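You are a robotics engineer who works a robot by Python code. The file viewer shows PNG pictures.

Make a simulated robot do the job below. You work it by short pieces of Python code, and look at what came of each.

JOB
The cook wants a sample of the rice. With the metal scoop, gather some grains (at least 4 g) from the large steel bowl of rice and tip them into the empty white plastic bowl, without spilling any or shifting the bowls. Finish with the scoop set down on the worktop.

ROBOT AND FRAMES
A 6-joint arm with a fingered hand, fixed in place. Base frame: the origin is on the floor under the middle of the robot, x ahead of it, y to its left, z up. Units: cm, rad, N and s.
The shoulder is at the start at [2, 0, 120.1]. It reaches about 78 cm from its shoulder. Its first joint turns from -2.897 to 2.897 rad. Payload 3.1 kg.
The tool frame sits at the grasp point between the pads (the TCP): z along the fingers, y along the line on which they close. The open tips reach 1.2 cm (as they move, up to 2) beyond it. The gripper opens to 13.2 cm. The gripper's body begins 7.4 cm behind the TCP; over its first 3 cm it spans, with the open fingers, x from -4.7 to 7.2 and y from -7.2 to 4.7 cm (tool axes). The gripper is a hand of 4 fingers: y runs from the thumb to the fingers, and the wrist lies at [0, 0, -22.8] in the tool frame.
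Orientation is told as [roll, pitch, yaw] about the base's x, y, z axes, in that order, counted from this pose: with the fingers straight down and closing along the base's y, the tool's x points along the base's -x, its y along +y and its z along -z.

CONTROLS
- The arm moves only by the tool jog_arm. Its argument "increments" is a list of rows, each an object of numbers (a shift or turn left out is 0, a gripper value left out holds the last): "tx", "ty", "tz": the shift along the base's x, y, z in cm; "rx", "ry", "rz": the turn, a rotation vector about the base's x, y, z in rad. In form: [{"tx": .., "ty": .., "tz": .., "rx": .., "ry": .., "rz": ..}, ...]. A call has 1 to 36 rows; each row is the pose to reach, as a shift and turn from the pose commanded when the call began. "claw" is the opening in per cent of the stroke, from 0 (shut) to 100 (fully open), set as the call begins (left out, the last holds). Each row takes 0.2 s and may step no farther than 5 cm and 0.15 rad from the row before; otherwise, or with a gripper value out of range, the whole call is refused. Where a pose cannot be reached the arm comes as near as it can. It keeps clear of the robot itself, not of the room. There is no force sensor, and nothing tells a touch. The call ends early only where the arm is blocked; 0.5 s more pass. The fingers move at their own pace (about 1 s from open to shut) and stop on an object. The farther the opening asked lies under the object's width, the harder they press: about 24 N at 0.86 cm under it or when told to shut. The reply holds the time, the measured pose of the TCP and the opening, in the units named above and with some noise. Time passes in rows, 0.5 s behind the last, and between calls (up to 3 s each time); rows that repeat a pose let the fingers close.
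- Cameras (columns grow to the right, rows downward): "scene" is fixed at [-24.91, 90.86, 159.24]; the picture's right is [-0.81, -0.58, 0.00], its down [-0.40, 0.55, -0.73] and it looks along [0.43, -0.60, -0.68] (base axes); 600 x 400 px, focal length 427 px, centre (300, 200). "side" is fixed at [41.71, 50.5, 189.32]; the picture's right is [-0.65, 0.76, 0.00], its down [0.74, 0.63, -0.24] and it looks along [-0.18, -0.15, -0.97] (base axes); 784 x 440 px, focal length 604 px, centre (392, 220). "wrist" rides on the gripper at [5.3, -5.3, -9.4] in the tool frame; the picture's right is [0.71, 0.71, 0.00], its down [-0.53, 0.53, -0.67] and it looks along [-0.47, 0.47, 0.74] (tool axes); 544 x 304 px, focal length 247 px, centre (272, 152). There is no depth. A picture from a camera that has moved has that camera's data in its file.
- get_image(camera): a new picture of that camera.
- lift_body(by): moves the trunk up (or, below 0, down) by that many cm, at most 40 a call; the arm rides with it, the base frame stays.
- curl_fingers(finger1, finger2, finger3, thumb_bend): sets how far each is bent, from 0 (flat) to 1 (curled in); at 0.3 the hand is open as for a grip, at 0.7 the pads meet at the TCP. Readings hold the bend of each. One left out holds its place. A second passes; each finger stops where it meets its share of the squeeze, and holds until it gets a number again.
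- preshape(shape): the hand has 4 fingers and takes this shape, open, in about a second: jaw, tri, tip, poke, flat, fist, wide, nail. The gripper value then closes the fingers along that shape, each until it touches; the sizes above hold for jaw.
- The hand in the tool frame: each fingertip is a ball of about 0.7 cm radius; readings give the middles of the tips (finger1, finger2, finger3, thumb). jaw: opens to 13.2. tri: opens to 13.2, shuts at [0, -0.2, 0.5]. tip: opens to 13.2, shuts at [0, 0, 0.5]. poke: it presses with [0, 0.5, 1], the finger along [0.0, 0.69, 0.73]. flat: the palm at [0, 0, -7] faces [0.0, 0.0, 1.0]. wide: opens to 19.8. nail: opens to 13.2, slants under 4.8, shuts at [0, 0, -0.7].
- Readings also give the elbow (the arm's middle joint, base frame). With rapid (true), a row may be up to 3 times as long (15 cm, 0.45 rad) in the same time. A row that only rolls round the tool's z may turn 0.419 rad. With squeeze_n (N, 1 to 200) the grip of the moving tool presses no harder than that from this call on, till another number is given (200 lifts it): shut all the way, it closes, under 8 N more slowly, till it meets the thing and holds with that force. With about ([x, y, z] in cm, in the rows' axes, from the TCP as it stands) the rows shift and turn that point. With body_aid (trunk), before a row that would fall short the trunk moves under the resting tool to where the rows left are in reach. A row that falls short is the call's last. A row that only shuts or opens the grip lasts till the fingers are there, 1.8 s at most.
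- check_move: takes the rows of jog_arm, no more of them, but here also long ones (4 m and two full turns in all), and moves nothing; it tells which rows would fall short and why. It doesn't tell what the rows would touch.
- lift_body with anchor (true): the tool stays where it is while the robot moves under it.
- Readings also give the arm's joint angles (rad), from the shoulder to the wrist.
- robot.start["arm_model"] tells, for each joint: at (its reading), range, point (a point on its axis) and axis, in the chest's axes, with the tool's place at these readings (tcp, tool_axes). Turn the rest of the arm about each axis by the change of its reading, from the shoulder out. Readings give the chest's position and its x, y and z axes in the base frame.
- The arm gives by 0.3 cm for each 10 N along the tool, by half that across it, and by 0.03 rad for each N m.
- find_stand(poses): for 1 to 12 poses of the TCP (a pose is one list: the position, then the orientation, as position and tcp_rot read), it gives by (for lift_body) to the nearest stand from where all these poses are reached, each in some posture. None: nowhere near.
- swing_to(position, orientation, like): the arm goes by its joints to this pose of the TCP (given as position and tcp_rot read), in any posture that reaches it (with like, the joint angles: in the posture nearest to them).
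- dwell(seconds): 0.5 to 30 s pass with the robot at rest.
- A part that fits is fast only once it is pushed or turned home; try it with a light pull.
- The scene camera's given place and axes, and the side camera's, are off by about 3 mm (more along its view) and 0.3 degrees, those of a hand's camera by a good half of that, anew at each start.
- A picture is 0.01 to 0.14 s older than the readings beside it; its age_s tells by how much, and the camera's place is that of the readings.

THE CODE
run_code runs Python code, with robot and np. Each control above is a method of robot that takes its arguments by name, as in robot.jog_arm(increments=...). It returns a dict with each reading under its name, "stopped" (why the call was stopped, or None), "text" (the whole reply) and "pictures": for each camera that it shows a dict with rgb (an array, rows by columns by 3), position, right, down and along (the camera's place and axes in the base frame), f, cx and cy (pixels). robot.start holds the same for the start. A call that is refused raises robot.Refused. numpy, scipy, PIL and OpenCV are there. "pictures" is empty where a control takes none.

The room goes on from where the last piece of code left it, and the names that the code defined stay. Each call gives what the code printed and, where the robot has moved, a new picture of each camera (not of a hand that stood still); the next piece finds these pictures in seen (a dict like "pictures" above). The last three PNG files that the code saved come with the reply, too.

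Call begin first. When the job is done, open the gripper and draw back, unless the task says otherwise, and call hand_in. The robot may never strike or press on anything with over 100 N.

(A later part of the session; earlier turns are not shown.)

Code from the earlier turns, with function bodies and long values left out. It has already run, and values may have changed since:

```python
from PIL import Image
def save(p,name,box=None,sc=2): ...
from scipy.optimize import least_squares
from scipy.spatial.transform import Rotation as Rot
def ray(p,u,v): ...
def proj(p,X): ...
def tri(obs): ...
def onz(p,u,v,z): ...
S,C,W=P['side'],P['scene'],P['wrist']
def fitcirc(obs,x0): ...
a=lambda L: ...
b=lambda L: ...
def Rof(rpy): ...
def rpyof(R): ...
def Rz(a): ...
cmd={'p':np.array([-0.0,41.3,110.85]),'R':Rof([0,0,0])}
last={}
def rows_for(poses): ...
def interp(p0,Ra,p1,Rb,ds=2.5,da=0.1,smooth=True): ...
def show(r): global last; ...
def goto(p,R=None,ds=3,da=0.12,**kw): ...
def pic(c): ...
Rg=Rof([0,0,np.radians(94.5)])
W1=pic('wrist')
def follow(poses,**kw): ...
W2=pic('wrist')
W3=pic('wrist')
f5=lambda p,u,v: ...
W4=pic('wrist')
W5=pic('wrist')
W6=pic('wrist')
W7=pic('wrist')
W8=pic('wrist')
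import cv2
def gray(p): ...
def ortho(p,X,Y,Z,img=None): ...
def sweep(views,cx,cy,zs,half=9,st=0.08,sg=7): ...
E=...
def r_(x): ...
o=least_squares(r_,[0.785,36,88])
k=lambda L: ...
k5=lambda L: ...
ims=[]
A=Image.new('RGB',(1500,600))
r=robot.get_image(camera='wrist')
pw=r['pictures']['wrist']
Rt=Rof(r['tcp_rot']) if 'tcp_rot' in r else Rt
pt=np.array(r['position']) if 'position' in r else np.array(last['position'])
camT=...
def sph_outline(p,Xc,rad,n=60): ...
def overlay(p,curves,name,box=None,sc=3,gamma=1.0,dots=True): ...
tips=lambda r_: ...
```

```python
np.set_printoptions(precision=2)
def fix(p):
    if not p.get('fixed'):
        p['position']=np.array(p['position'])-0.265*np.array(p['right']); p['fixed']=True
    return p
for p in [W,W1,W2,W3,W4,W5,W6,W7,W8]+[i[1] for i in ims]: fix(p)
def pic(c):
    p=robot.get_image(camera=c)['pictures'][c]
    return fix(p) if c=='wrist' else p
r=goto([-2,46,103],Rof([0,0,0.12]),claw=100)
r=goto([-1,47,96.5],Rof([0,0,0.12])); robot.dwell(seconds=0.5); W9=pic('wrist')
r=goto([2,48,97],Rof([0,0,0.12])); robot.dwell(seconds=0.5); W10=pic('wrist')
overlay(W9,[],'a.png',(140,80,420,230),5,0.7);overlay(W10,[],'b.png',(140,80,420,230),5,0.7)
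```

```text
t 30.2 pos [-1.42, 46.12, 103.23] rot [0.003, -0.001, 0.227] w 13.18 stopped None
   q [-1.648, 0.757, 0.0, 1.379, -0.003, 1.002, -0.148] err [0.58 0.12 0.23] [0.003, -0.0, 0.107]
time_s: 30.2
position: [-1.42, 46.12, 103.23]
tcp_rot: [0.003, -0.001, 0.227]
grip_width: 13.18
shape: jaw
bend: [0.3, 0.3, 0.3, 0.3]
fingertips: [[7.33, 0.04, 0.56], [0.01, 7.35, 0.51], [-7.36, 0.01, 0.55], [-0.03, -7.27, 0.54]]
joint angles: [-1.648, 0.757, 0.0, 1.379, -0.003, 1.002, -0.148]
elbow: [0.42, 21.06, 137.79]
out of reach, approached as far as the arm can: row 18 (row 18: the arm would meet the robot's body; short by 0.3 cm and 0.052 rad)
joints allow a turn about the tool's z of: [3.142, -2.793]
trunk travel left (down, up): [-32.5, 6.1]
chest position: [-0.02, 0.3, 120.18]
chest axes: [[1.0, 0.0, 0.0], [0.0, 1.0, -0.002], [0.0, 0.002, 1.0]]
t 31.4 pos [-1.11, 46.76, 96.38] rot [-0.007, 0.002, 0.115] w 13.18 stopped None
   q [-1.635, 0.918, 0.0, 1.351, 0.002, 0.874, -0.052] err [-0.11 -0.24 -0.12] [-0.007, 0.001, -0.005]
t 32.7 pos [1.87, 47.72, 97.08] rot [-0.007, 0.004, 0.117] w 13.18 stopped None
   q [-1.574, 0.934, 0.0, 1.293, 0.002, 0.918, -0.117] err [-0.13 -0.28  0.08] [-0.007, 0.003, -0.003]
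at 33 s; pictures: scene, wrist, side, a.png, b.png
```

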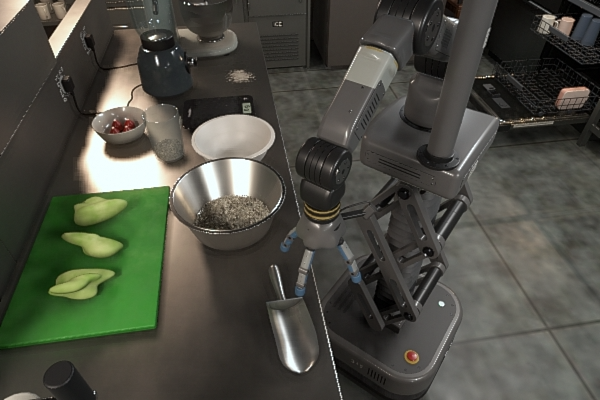

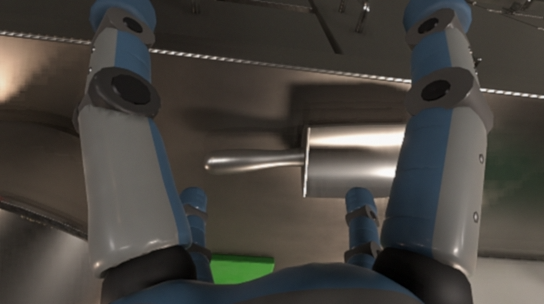

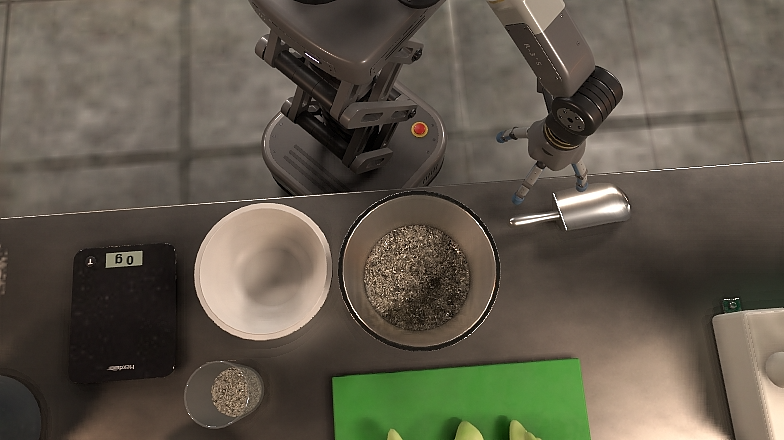

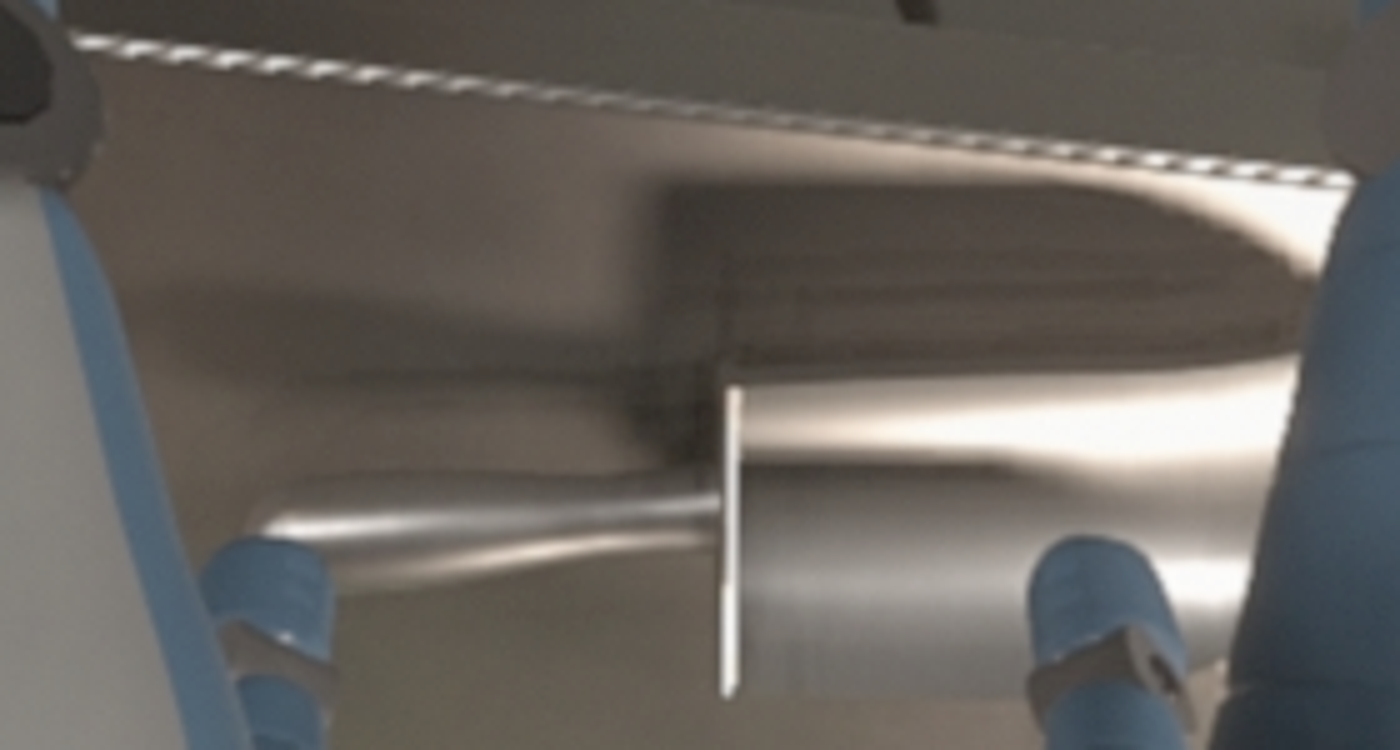

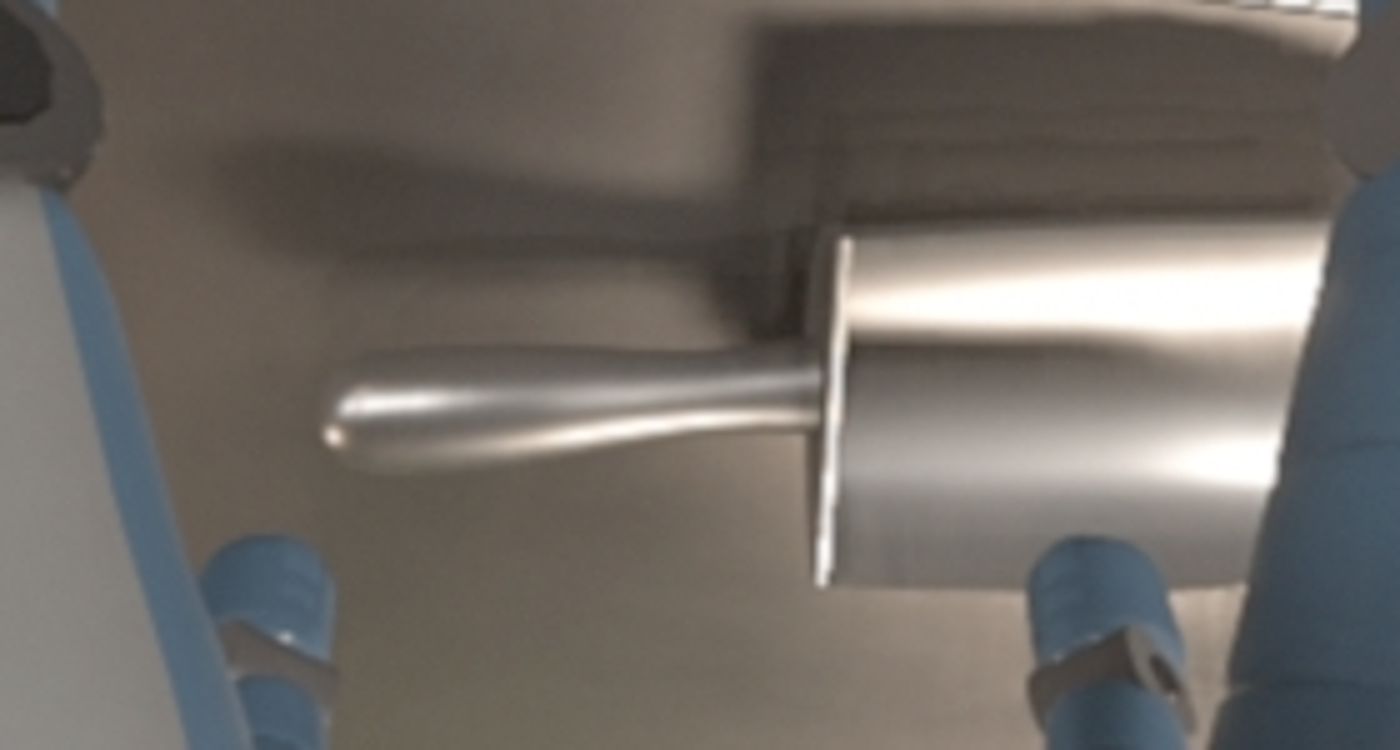

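```python
g5=lambda p,u,v:(p,140+u/5,80+v/5)
c1=tri([(W,321.2,100),(W1,762/2.5,97/2.5),f5(W2,765,776),f5(W3,814,728),g5(W9,735,385),g5(W10,846,237)]);print('c1',c1)
c2=tri([(W,323.2,144.8),(W1,587/2.5,134/2.5),f5(W2,472,828),f5(W3,442,795),g5(W9,729,695),g5(W10,822,585)]);print('c2',c2)
c1=c1[0];c2=c2[0]
# silhouette points of the handle
sil=[g5(W10,420,347),g5(W10,420,472),g5(W10,520,345),g5(W10,520,463),g5(W10,620,350),g5(W10,620,446),g5(W10,700,349),g5(W10,700,434),g5(W10,790,341),g5(W10,790,431),
g5(W9,400,472),g5(W9,400,594),g5(W9,500,473),g5(W9,500,578),g5(W9,620,472),g5(W9,620,555),g5(W9,700,466),g5(W9,700,553),
f5(W3,528,350),f5(W3,677,350),f5(W3,538,450),f5(W3,676,450),f5(W3,556,550),f5(W3,666,550),f5(W3,569,640),f5(W3,658,640),f5(W3,569,700),f5(W3,660,700),
f5(W2,543,510),f5(W2,651,510),f5(W2,555,600),f5(W2,650,600),f5(W2,570,690),f5(W2,641,690)]
def lineinfo(x):
    A=np.array([x[0],55.3,x[1]]);B=np.array([x[2],50.5,x[3]]);d=(B-A)/np.linalg.norm(B-A);out=[]
    for p,u,v in sil:
        o,e=ray(p,u,v);n=np.cross(d,e);n/=np.linalg.norm(n)
        t=np.linalg.solve(np.c_[d,-e,n],o-A);out.append((t[0],abs(t[2])))
    return np.array(out),A,d
kn=np.array([0,1.5,3,4.5,6,7.5])
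def r_(x):
    L,A,d=lineinfo(x);return L[:,1]-np.interp(L[:,0],kn,x[4:])
o=least_squares(r_,[4.3,90,10.3,90.4,.8,.8,.8,1,1,1]);print(o.x,o.fun)
L,HA,Hd=lineinfo(o.x);print(HA,Hd,np.degrees(np.arctan2(-Hd[1],-Hd[0])),np.degrees(np.arcsin(Hd[2])))
print('mid',(c1+c2)/2,c2-c1,np.linalg.norm(c2-c1),(c2-c1)@Hd)
E=[(W,[(500/2.5,164/2.5),(950/2.5,166/2.5)]),(W1,[(846/2.5,0),(760/2.5,620/2.5)]),(W2,[(150+1103/5,0),(150+800/5,1000/5)]),(W3,[(150+1190/5,0),(150+815/5,1095/5)]),(W9,[(140+100/5,80+44/5),(140+1330/5,80+179/5)]),(W4,k([(880,385),(815,535)])),(W5,k([(855,525),(800,640)]))]
def r_(x):
    n=np.array([np.cos(x[0]),np.sin(x[0])]);return [onz(p,u,v,x[2])[:2]@n-x[1] for p,L in E for u,v in L]
o=least_squares(r_,[0.785,36,88]);print('edge',np.degrees(o.x[0]),o.x,o.fun)
```

```text
c1 (array([ 2.15, 52.47, 90.67]), [[-0.9, 0.1], [-0.3, -0.2], [-0.3, 1.2], [-0.2, -0.1], [0.6, -0.0], [-0.1, -1.4]])
c2 (array([ 6.36, 58.  , 92.05]), [[-1.4, 0.6], [0.0, 0.8], [0.1, 1.3], [-0.4, -0.4], [0.6, -0.4], [0.1, -1.4]])
[ 4.59 90.15 10.57 91.01  0.85  0.77  0.81  0.99  1.09  1.08] [-0.01  0.02 -0.04  0.03 -0.07  0.04 -0.07  0.01 -0.08  0.04  0.07 -0.    0.06 -0.01  0.07 -0.08  0.02 -0.05  0.01 -0.   -0.02  0.01 -0.02  0.03
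  0.01  0.04  0.04  0.02  0.01 -0.03 -0.06 -0.03  0.01  0.01]
[ 4.59 55.3  90.15] [ 0.77 -0.62  0.11] 141.23975173671872 6.4271379189681985
mid [ 4.26 55.24 91.36] [4.21 5.53 1.38] 7.087302088660029 -0.024597420405155425
edge 44.98648814888881 [ 0.79 35.13 87.84] [-0.11  0.    0.01 -0.11 -0.04 -0.01 -0.12 -0.12  0.03  0.09  0.11  0.52 -0.18 -0.07]
at 33 s; pictures: none, as the robot has not moved
```

```python
f=-Hd; l=(c2-c1); l-=f*(l@f); l/=np.linalg.norm(l); up=np.cross(l,f)
Rgr=np.c_[(-f-l)/2**.5,(f-l)/2**.5,-up]; print(np.linalg.det(Rgr),rpyof(Rgr),up)
G=HA+4.6*Hd+0.42*up; print(G)
def measure(n=3):
    ps=[];Rs=[]
    for i in range(n):
        r=robot.dwell(seconds=0.5);ps.append(r['position']);Rs.append(Rot.from_matrix(Rof(r['tcp_rot'])).as_quat())
    return np.mean(ps,0),Rot.from_quat(Rs).mean().as_matrix(),r
def resync(n=3):
    p,R,r=measure(n); print('resync',p-cmd['p'],np.round(Rot.from_matrix(R@cmd['R'].T).as_rotvec(),4).tolist()); cmd['p'],cmd['R']=p,R
r=goto([5,50,101],Rof([0,0,0.3]))
r=goto(G+up*8,Rgr,claw=42)
resync()
r=goto(G+up*3.5,Rgr,ds=1.5)
resync()
Wa=pic('wrist')
axis=HA+np.outer(np.linspace(0,8.7,20),Hd)
overlay(Wa,[proj(Wa,axis),proj(Wa,np.array([c1,c2]))],'a.png',(130,20,420,260),4.5,0.7)
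save(pic('scene'),'b.png',(220,200,360,390),6)
```

```text
0.9999999999999994 [-0.22 -0.06  1.7 ] [-0.21 -0.08  0.97]
[ 8.06 52.4  91.07]
t 34.8 pos [4.97, 49.95, 100.97] rot [0.002, -0.002, 0.301] w 13.18 stopped None
   q [-1.513, 0.944, 0.0, 1.114, -0.002, 1.082, -0.356] err [-0.03 -0.05 -0.03] [0.003, -0.001, 0.001]
t 38.7 pos [6.23, 51.62, 98.85] rot [-0.219, -0.056, 1.698] w 5.51 stopped None
   q [-1.581, 0.99, 0.0, 1.131, -0.258, 0.955, -1.539] err [-0.17 -0.11 -0.02] [-0.003, -0.0, 0.001]
resync [-0.15 -0.11 -0.03] [-0.0028, -0.0001, -0.0013]
t 41.5 pos [7.32, 52.2, 94.28] rot [-0.221, -0.064, 1.696] w 5.51 stopped None
   q [-1.557, 1.1, 0.0, 1.091, -0.274, 0.873, -1.534] err [-0.01  0.09 -0.2 ] [0.005, -0.001, -0.001]
resync [-0.02  0.1  -0.17] [0.0054, -0.0011, -0.0014]
at 43 s; pictures: scene, wrist, side, a.png, b.png
```

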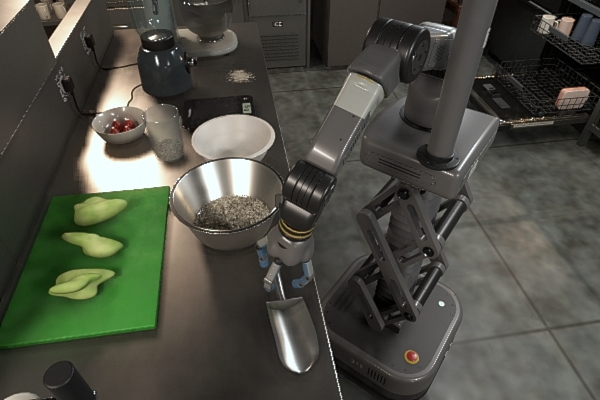

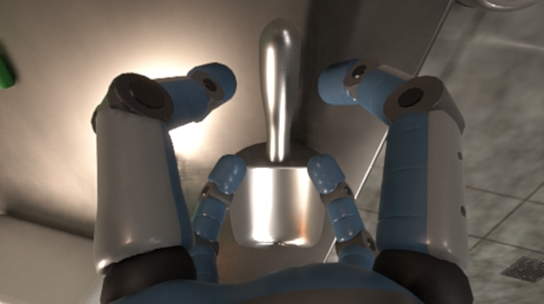

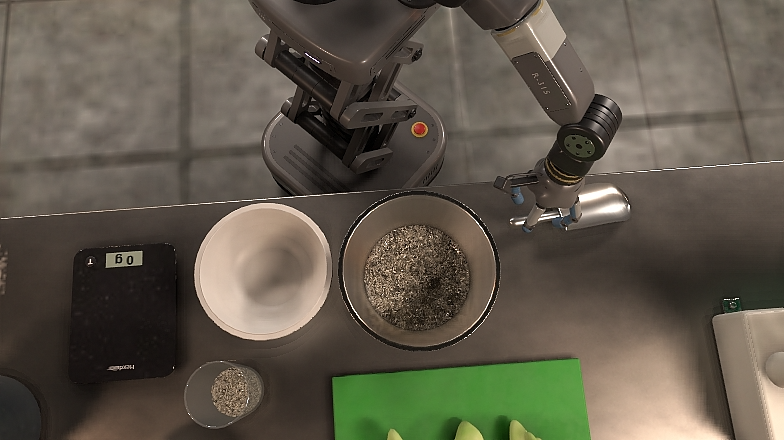

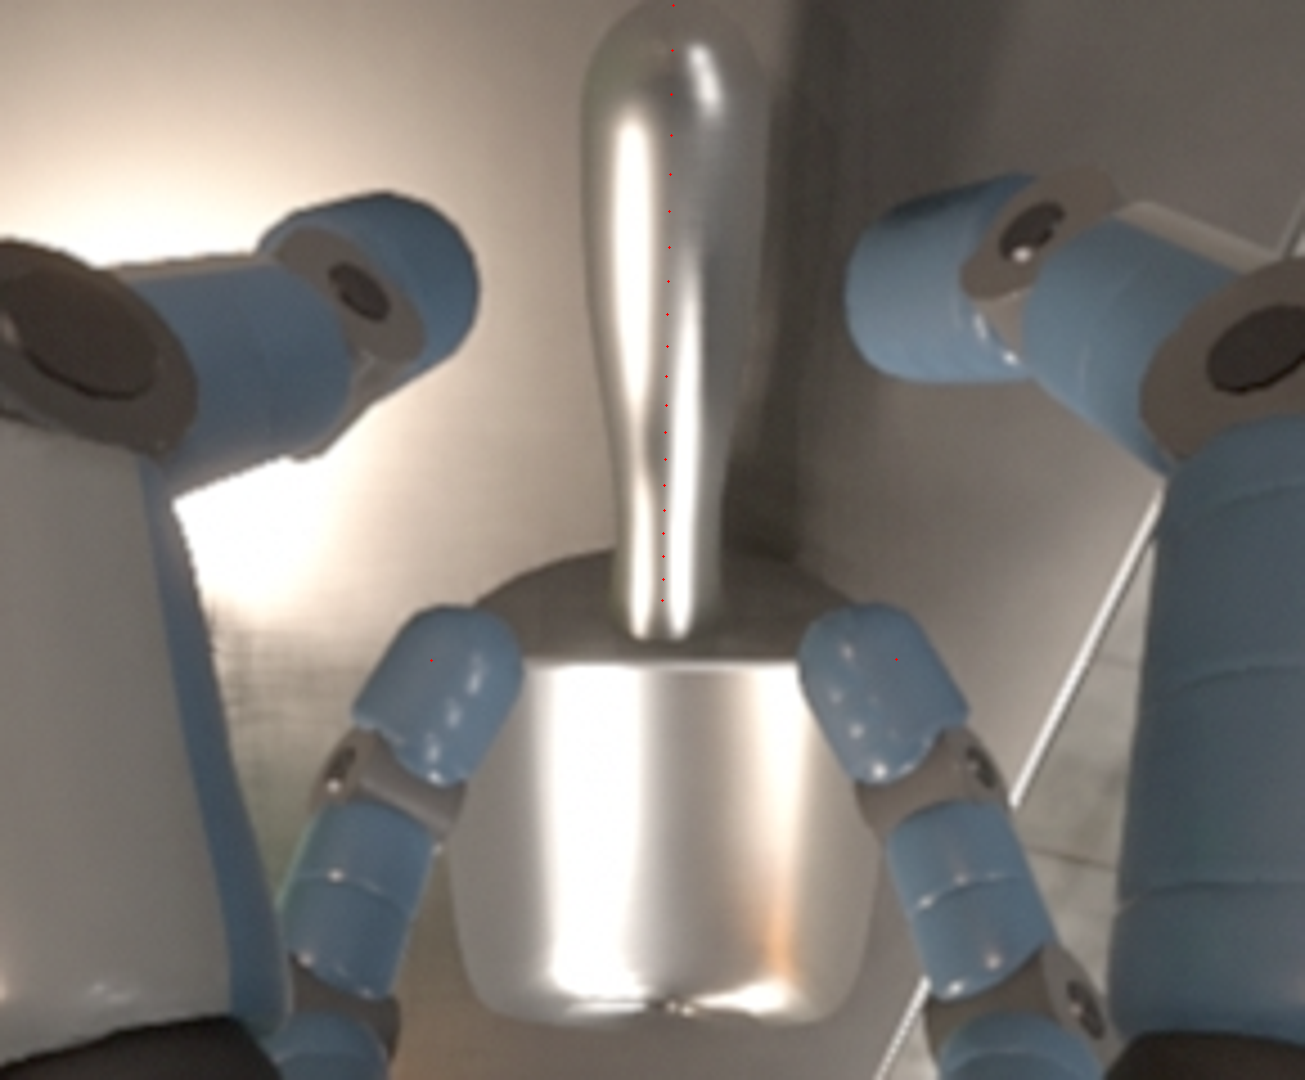

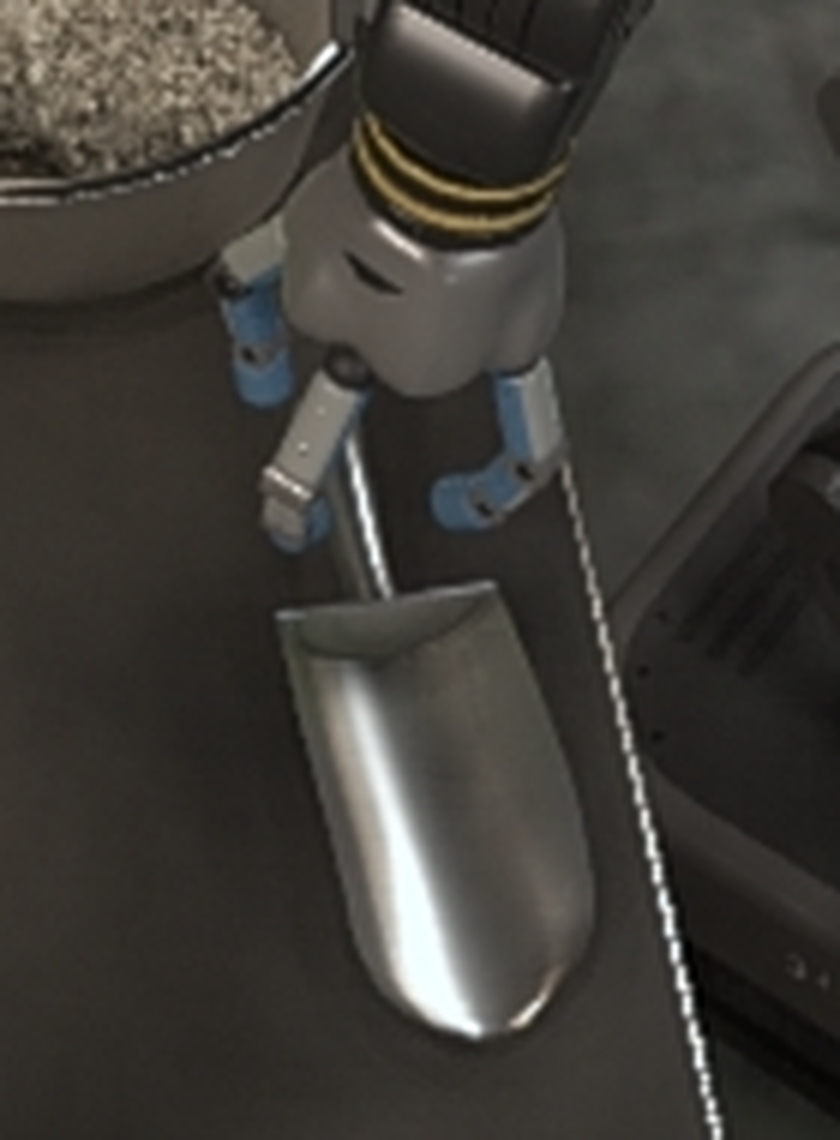

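```python
obs=[(Wa,130+670/4.5,20+1007/4.5),f5(W3,632,1043),(W1,697/2.5,334/2.5),(ims[0][1],150+620/6,35+762/6),(C,160+702/5,140+1165/5),(S,180+1350/3,150+166/3)]
print('tip',tri(obs)); print('tipw',tri(obs[:4]))
TIP=tri(obs)[0]
r=goto(G,Rgr,ds=0.8)
resync()
r=goto(G,Rgr,ds=0.8)
p_,R_,r=measure(); print(p_-G)
Wb=pic('wrist')
overlay(Wb,[proj(Wb,axis),proj(Wb,np.array([c1,c2,TIP]))],'a.png',(130,30,420,270),4.5,0.7)
save(pic('scene'),'b.png',(220,200,360,390),6)
```

```text
tip (array([-5.82, 63.73, 88.34]), [[-3.3, -1.6], [-1.5, -0.1], [1.1, -0.1], [-0.6, 0.7], [1.2, 0.3], [-1.1, -1.9]])
tipw (array([-5.73, 63.47, 88.54]), [[-2.3, -1.0], [-0.4, 0.2], [2.0, -0.6], [0.2, 0.6]])
t 44.9 pos [8.22, 52.39, 91.25] rot [-0.217, -0.052, 1.697] w 5.51 stopped None
   q [-1.541, 1.192, 0.0, 1.023, -0.274, 0.859, -1.548] err [ 0.16 -0.01  0.18] [-0.007, 0.001, -0.0]
resync [-0.04  0.03  0.09] [-0.007, 0.0013, -0.0002]
t 46.9 pos [8.04, 52.3, 91.16] rot [-0.219, -0.063, 1.698] w 5.51 stopped None
   q [-1.543, 1.178, 0.0, 1.059, -0.284, 0.826, -1.532] err [-0.02 -0.1   0.09] [0.004, 0.001, 0.001]
[-0.03 -0.09  0.08]
at 48 s; pictures: scene, wrist, side, a.png, b.png
```

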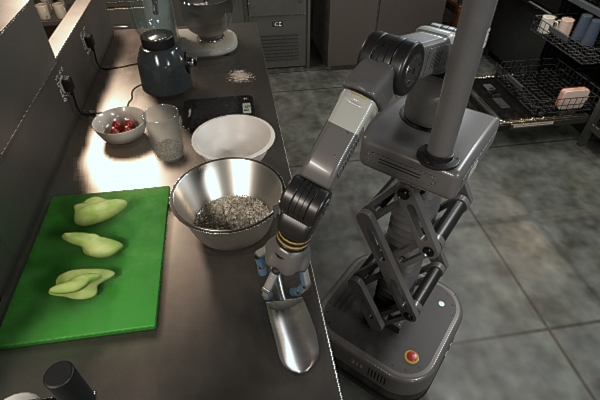

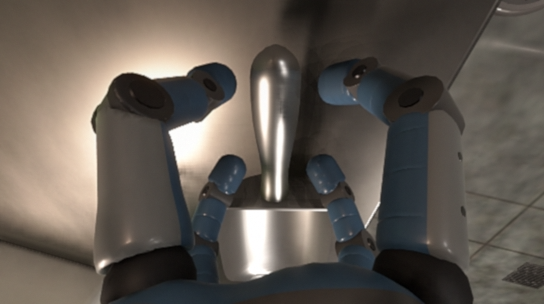

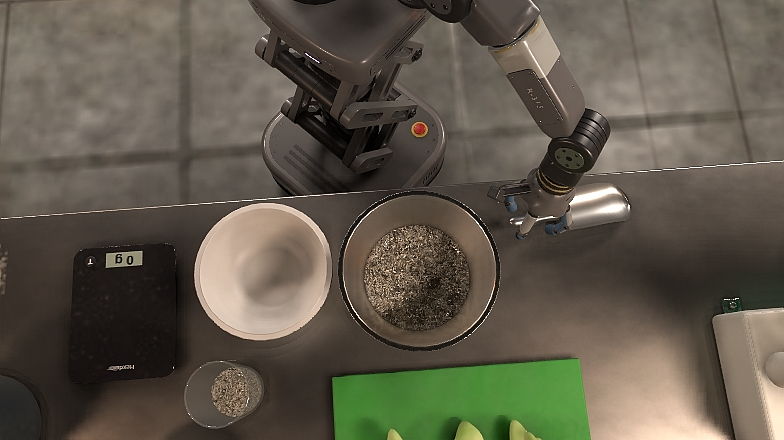

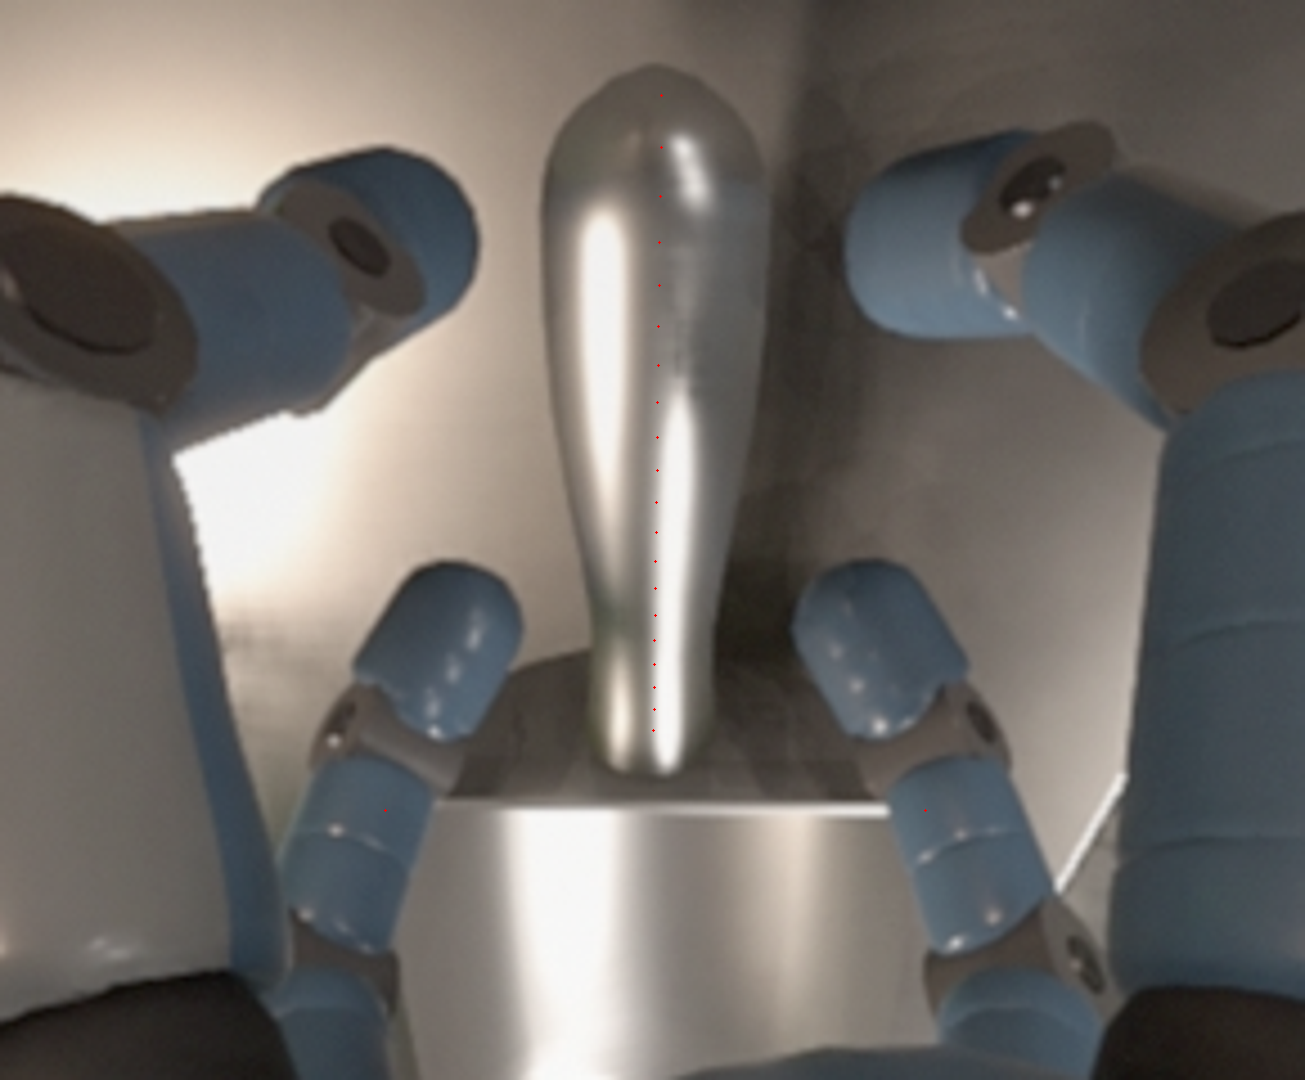

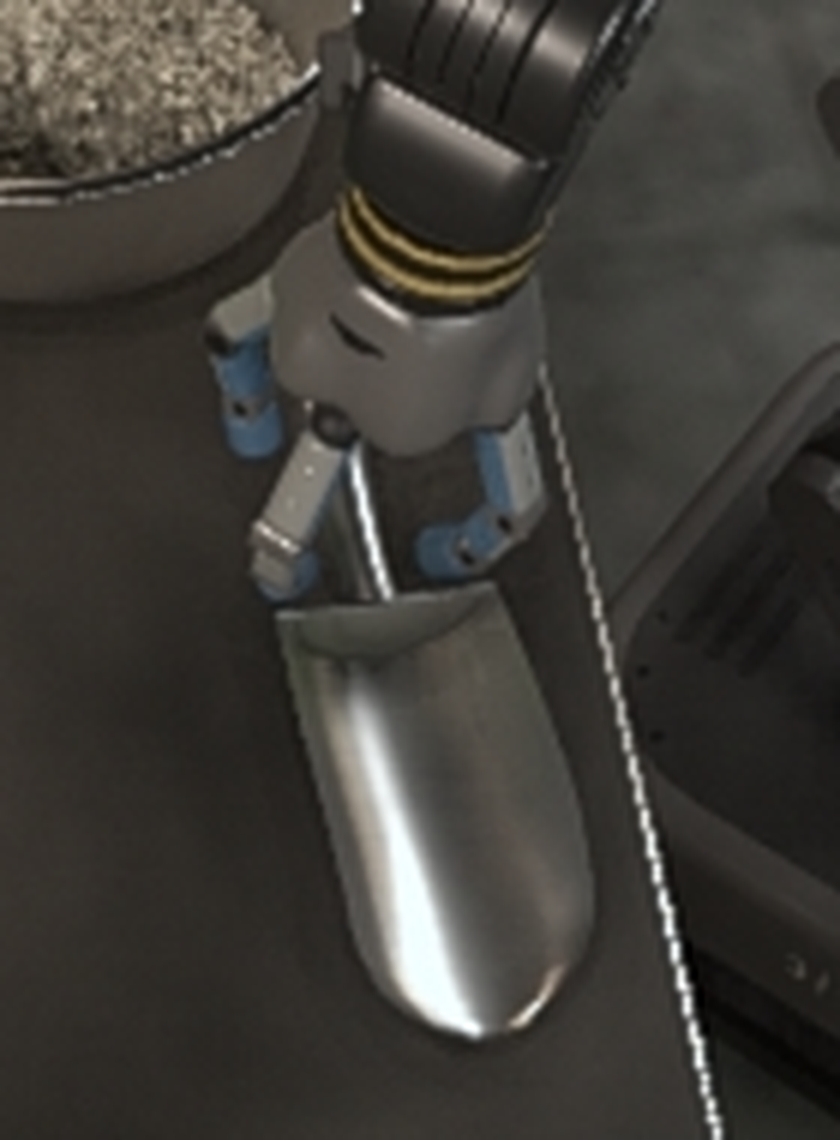

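```python
r=follow([(cmd['p']+0.08*l-0.05*up,cmd['R'])]*2)
r=robot.jog_arm(increments=[{'tx':0}]*12,claw=0,squeeze_n=5); show(r); print(r['fingertips'],r['bend'])
Wc=pic('wrist')
r=robot.jog_arm(increments=[{'tx':0}]*6,claw=0,squeeze_n=30); show(r); print(r['fingertips'],r['bend'])
Wd=pic('wrist')
overlay(Wc,[proj(Wc,axis),proj(Wc,np.array([c1,c2,TIP]))],'a.png',(130,30,420,270),4,0.7)
overlay(Wd,[proj(Wd,axis),proj(Wd,np.array([c1,c2,TIP]))],'b.png',(130,30,420,270),4,0.7)
save(pic('scene'),'c.png',(220,200,360,390),6)
```

```text
t 48.9 pos [8.19, 52.42, 91.06] rot [-0.219, -0.063, 1.698] w 5.51 stopped None
   q [-1.541, 1.19, 0.0, 1.038, -0.281, 0.834, -1.538] err [ 0.07 -0.05  0.02] [0.004, 0.001, 0.001]
t 52.3 pos [8.19, 52.41, 91.06] rot [-0.219, -0.063, 1.698] w 3.11 stopped None
   q [-1.541, 1.19, 0.0, 1.04, -0.281, 0.834, -1.538] err [ 0.07 -0.06  0.02] [0.004, 0.001, 0.001]
[[2.25, 0.02, 0.51], [-0.01, 1.97, 0.43], [-1.97, -0.02, 0.46], [-0.01, -2.15, 0.47]] [0.61, 0.63, 0.63, 0.6]
t 54.0 pos [8.19, 52.41, 91.06] rot [-0.219, -0.063, 1.698] w 3.1 stopped None
   q [-1.541, 1.19, 0.0, 1.038, -0.283, 0.834, -1.538] err [ 0.07 -0.06  0.02] [0.004, 0.001, 0.001]
[[2.15, 0.05, 0.38], [0.05, 1.77, 0.3], [-1.75, 0.0, 0.42], [-0.02, -1.97, 0.41]] [0.62, 0.64, 0.65, 0.6]
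at 54 s; pictures: scene, wrist, side, a.png, b.png, c.png
```

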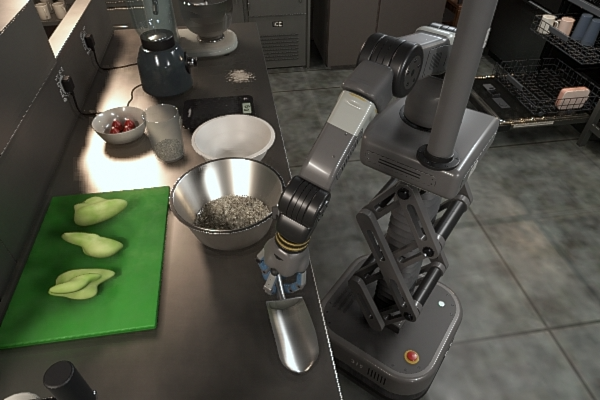

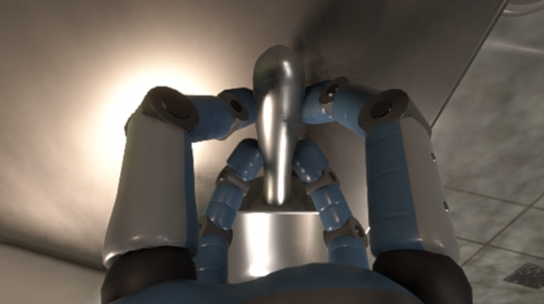

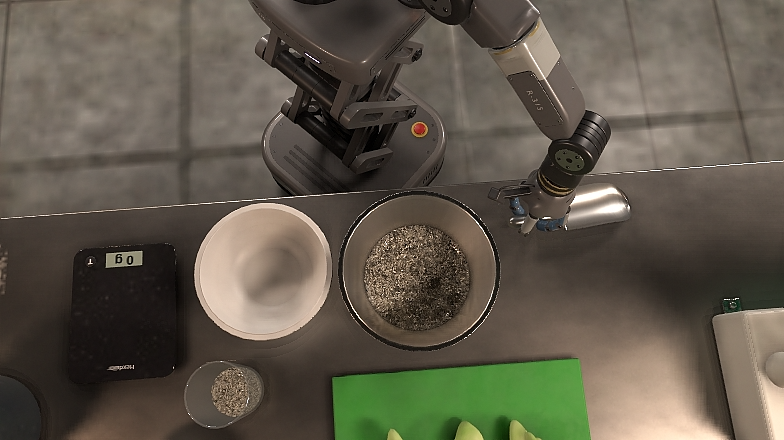

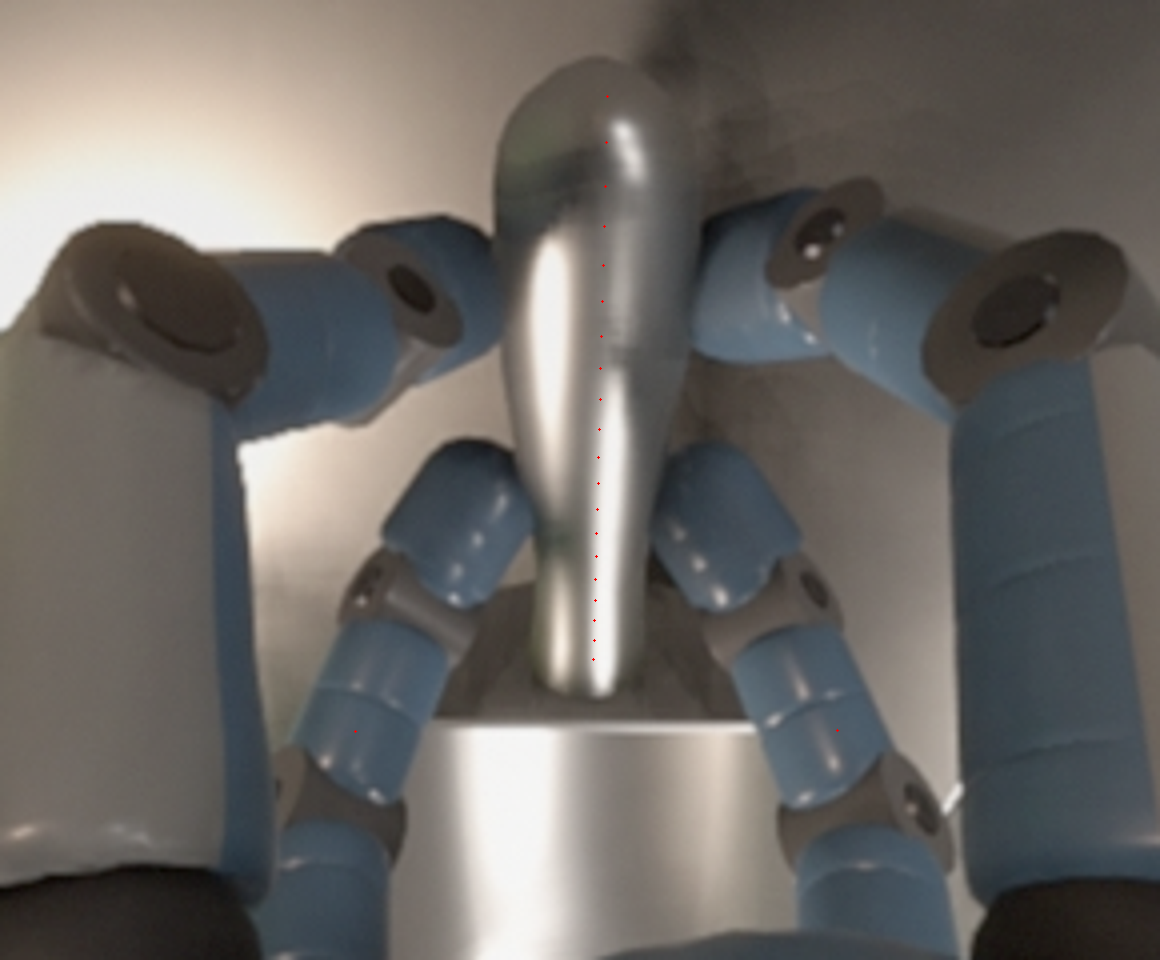

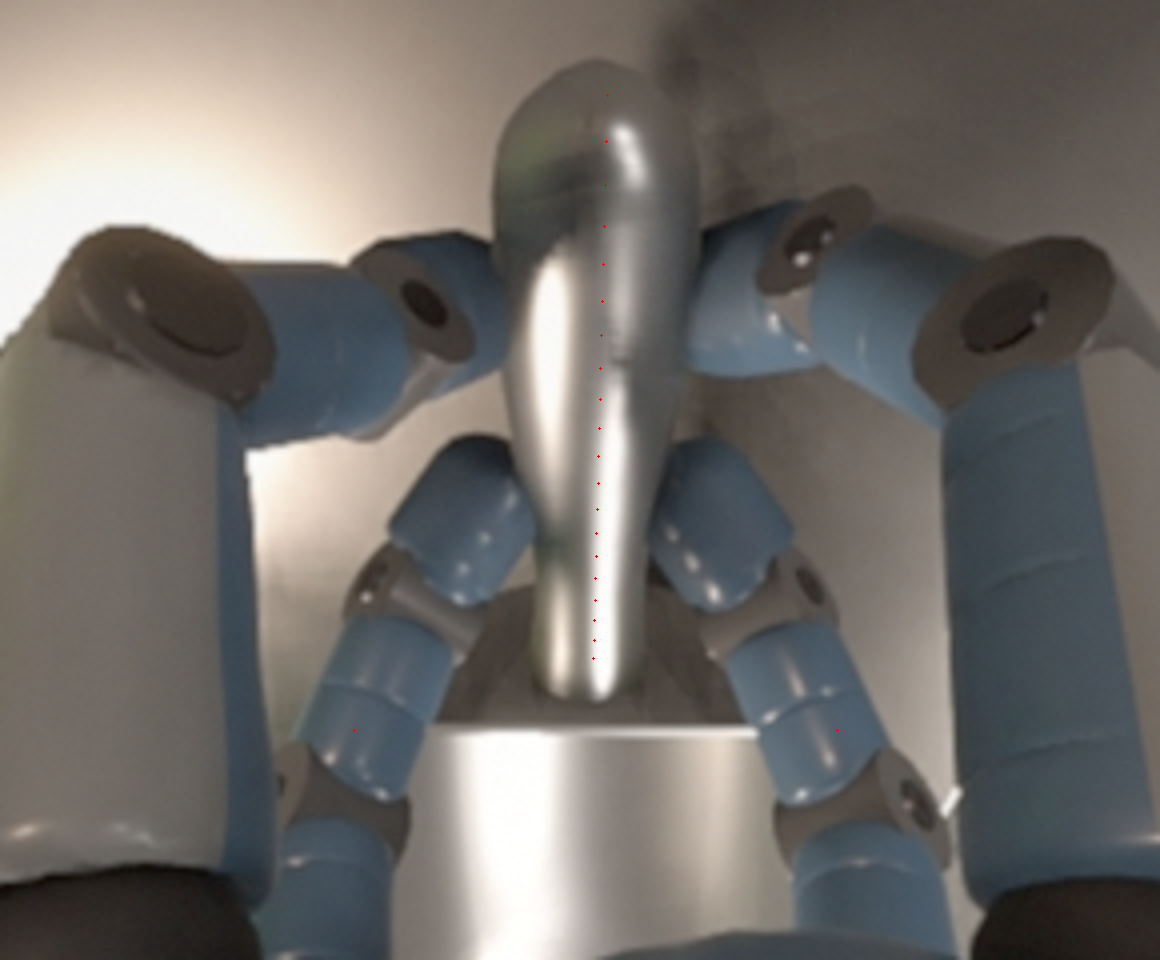

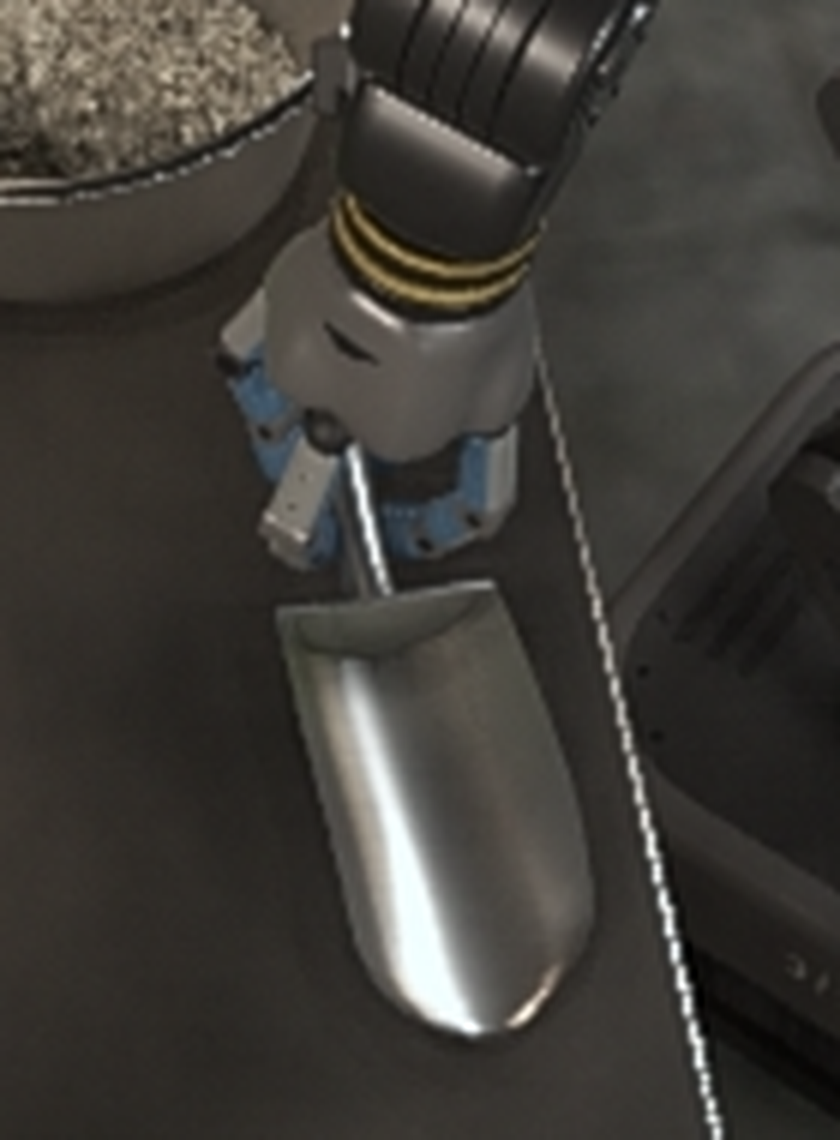

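```python
resync()
Pg,Rg2=cmd['p'].copy(),cmd['R'].copy()
toT=lambda X:(np.atleast_2d(X)-Pg)@Rg2
model0=toT(np.array([c1,c2,TIP])); axisT=toT(axis)
print(model0)
r=goto(Pg+[0,0,3],ds=0.7); print(r['fingertips'])
def now():
    p,R,r=measure(2); return p,R
def look(boxC=None,boxS=None):
    global Wn,Cn,Sn,pn,Rn
    pn,Rn=now(); Wn=pic('wrist');Cn=pic('scene');Sn=pic('side')
    M=model0@Rn.T+pn
    overlay(Wn,[proj(Wn,M),proj(Wn,axisT@Rn.T+pn)],'a.png',(130,30,420,290),4,0.7)
    for p,nm,bx in ((Cn,'b.png',boxC),(Sn,'c.png',boxS)):
        uv=proj(p,np.vstack([M,pn]));c=uv.mean(0)
        if bx is None: bx=(int(c[0]-90),int(c[1]-80),int(c[0]+90),int(c[1]+90))
        print(nm,bx)
        overlay(p,[uv],nm,bx,6,0.8)
look()
```

```text
resync [ 0.07 -0.06  0.02] [0.0041, 0.0007, 0.0007]
[[ -0.8    5.93  -0.87]
 [ -5.83   0.94  -0.85]
 [-12.81  12.93   0.74]]
t 57.4 pos [8.25, 52.32, 94.07] rot [-0.223, -0.061, 1.696] w 3.1 stopped None
   q [-1.543, 1.11, 0.0, 1.077, -0.274, 0.876, -1.55] err [ 0.06 -0.09  0.01] [-0.001, -0.004, -0.002]
[[2.15, 0.05, 0.38], [0.05, 1.77, 0.3], [-1.75, 0.0, 0.42], [-0.02, -1.97, 0.41]]
b.png (196, 223, 376, 393)
c.png (484, 126, 664, 296)
at 58 s; pictures: scene, wrist, side, a.png, b.png, c.png
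```

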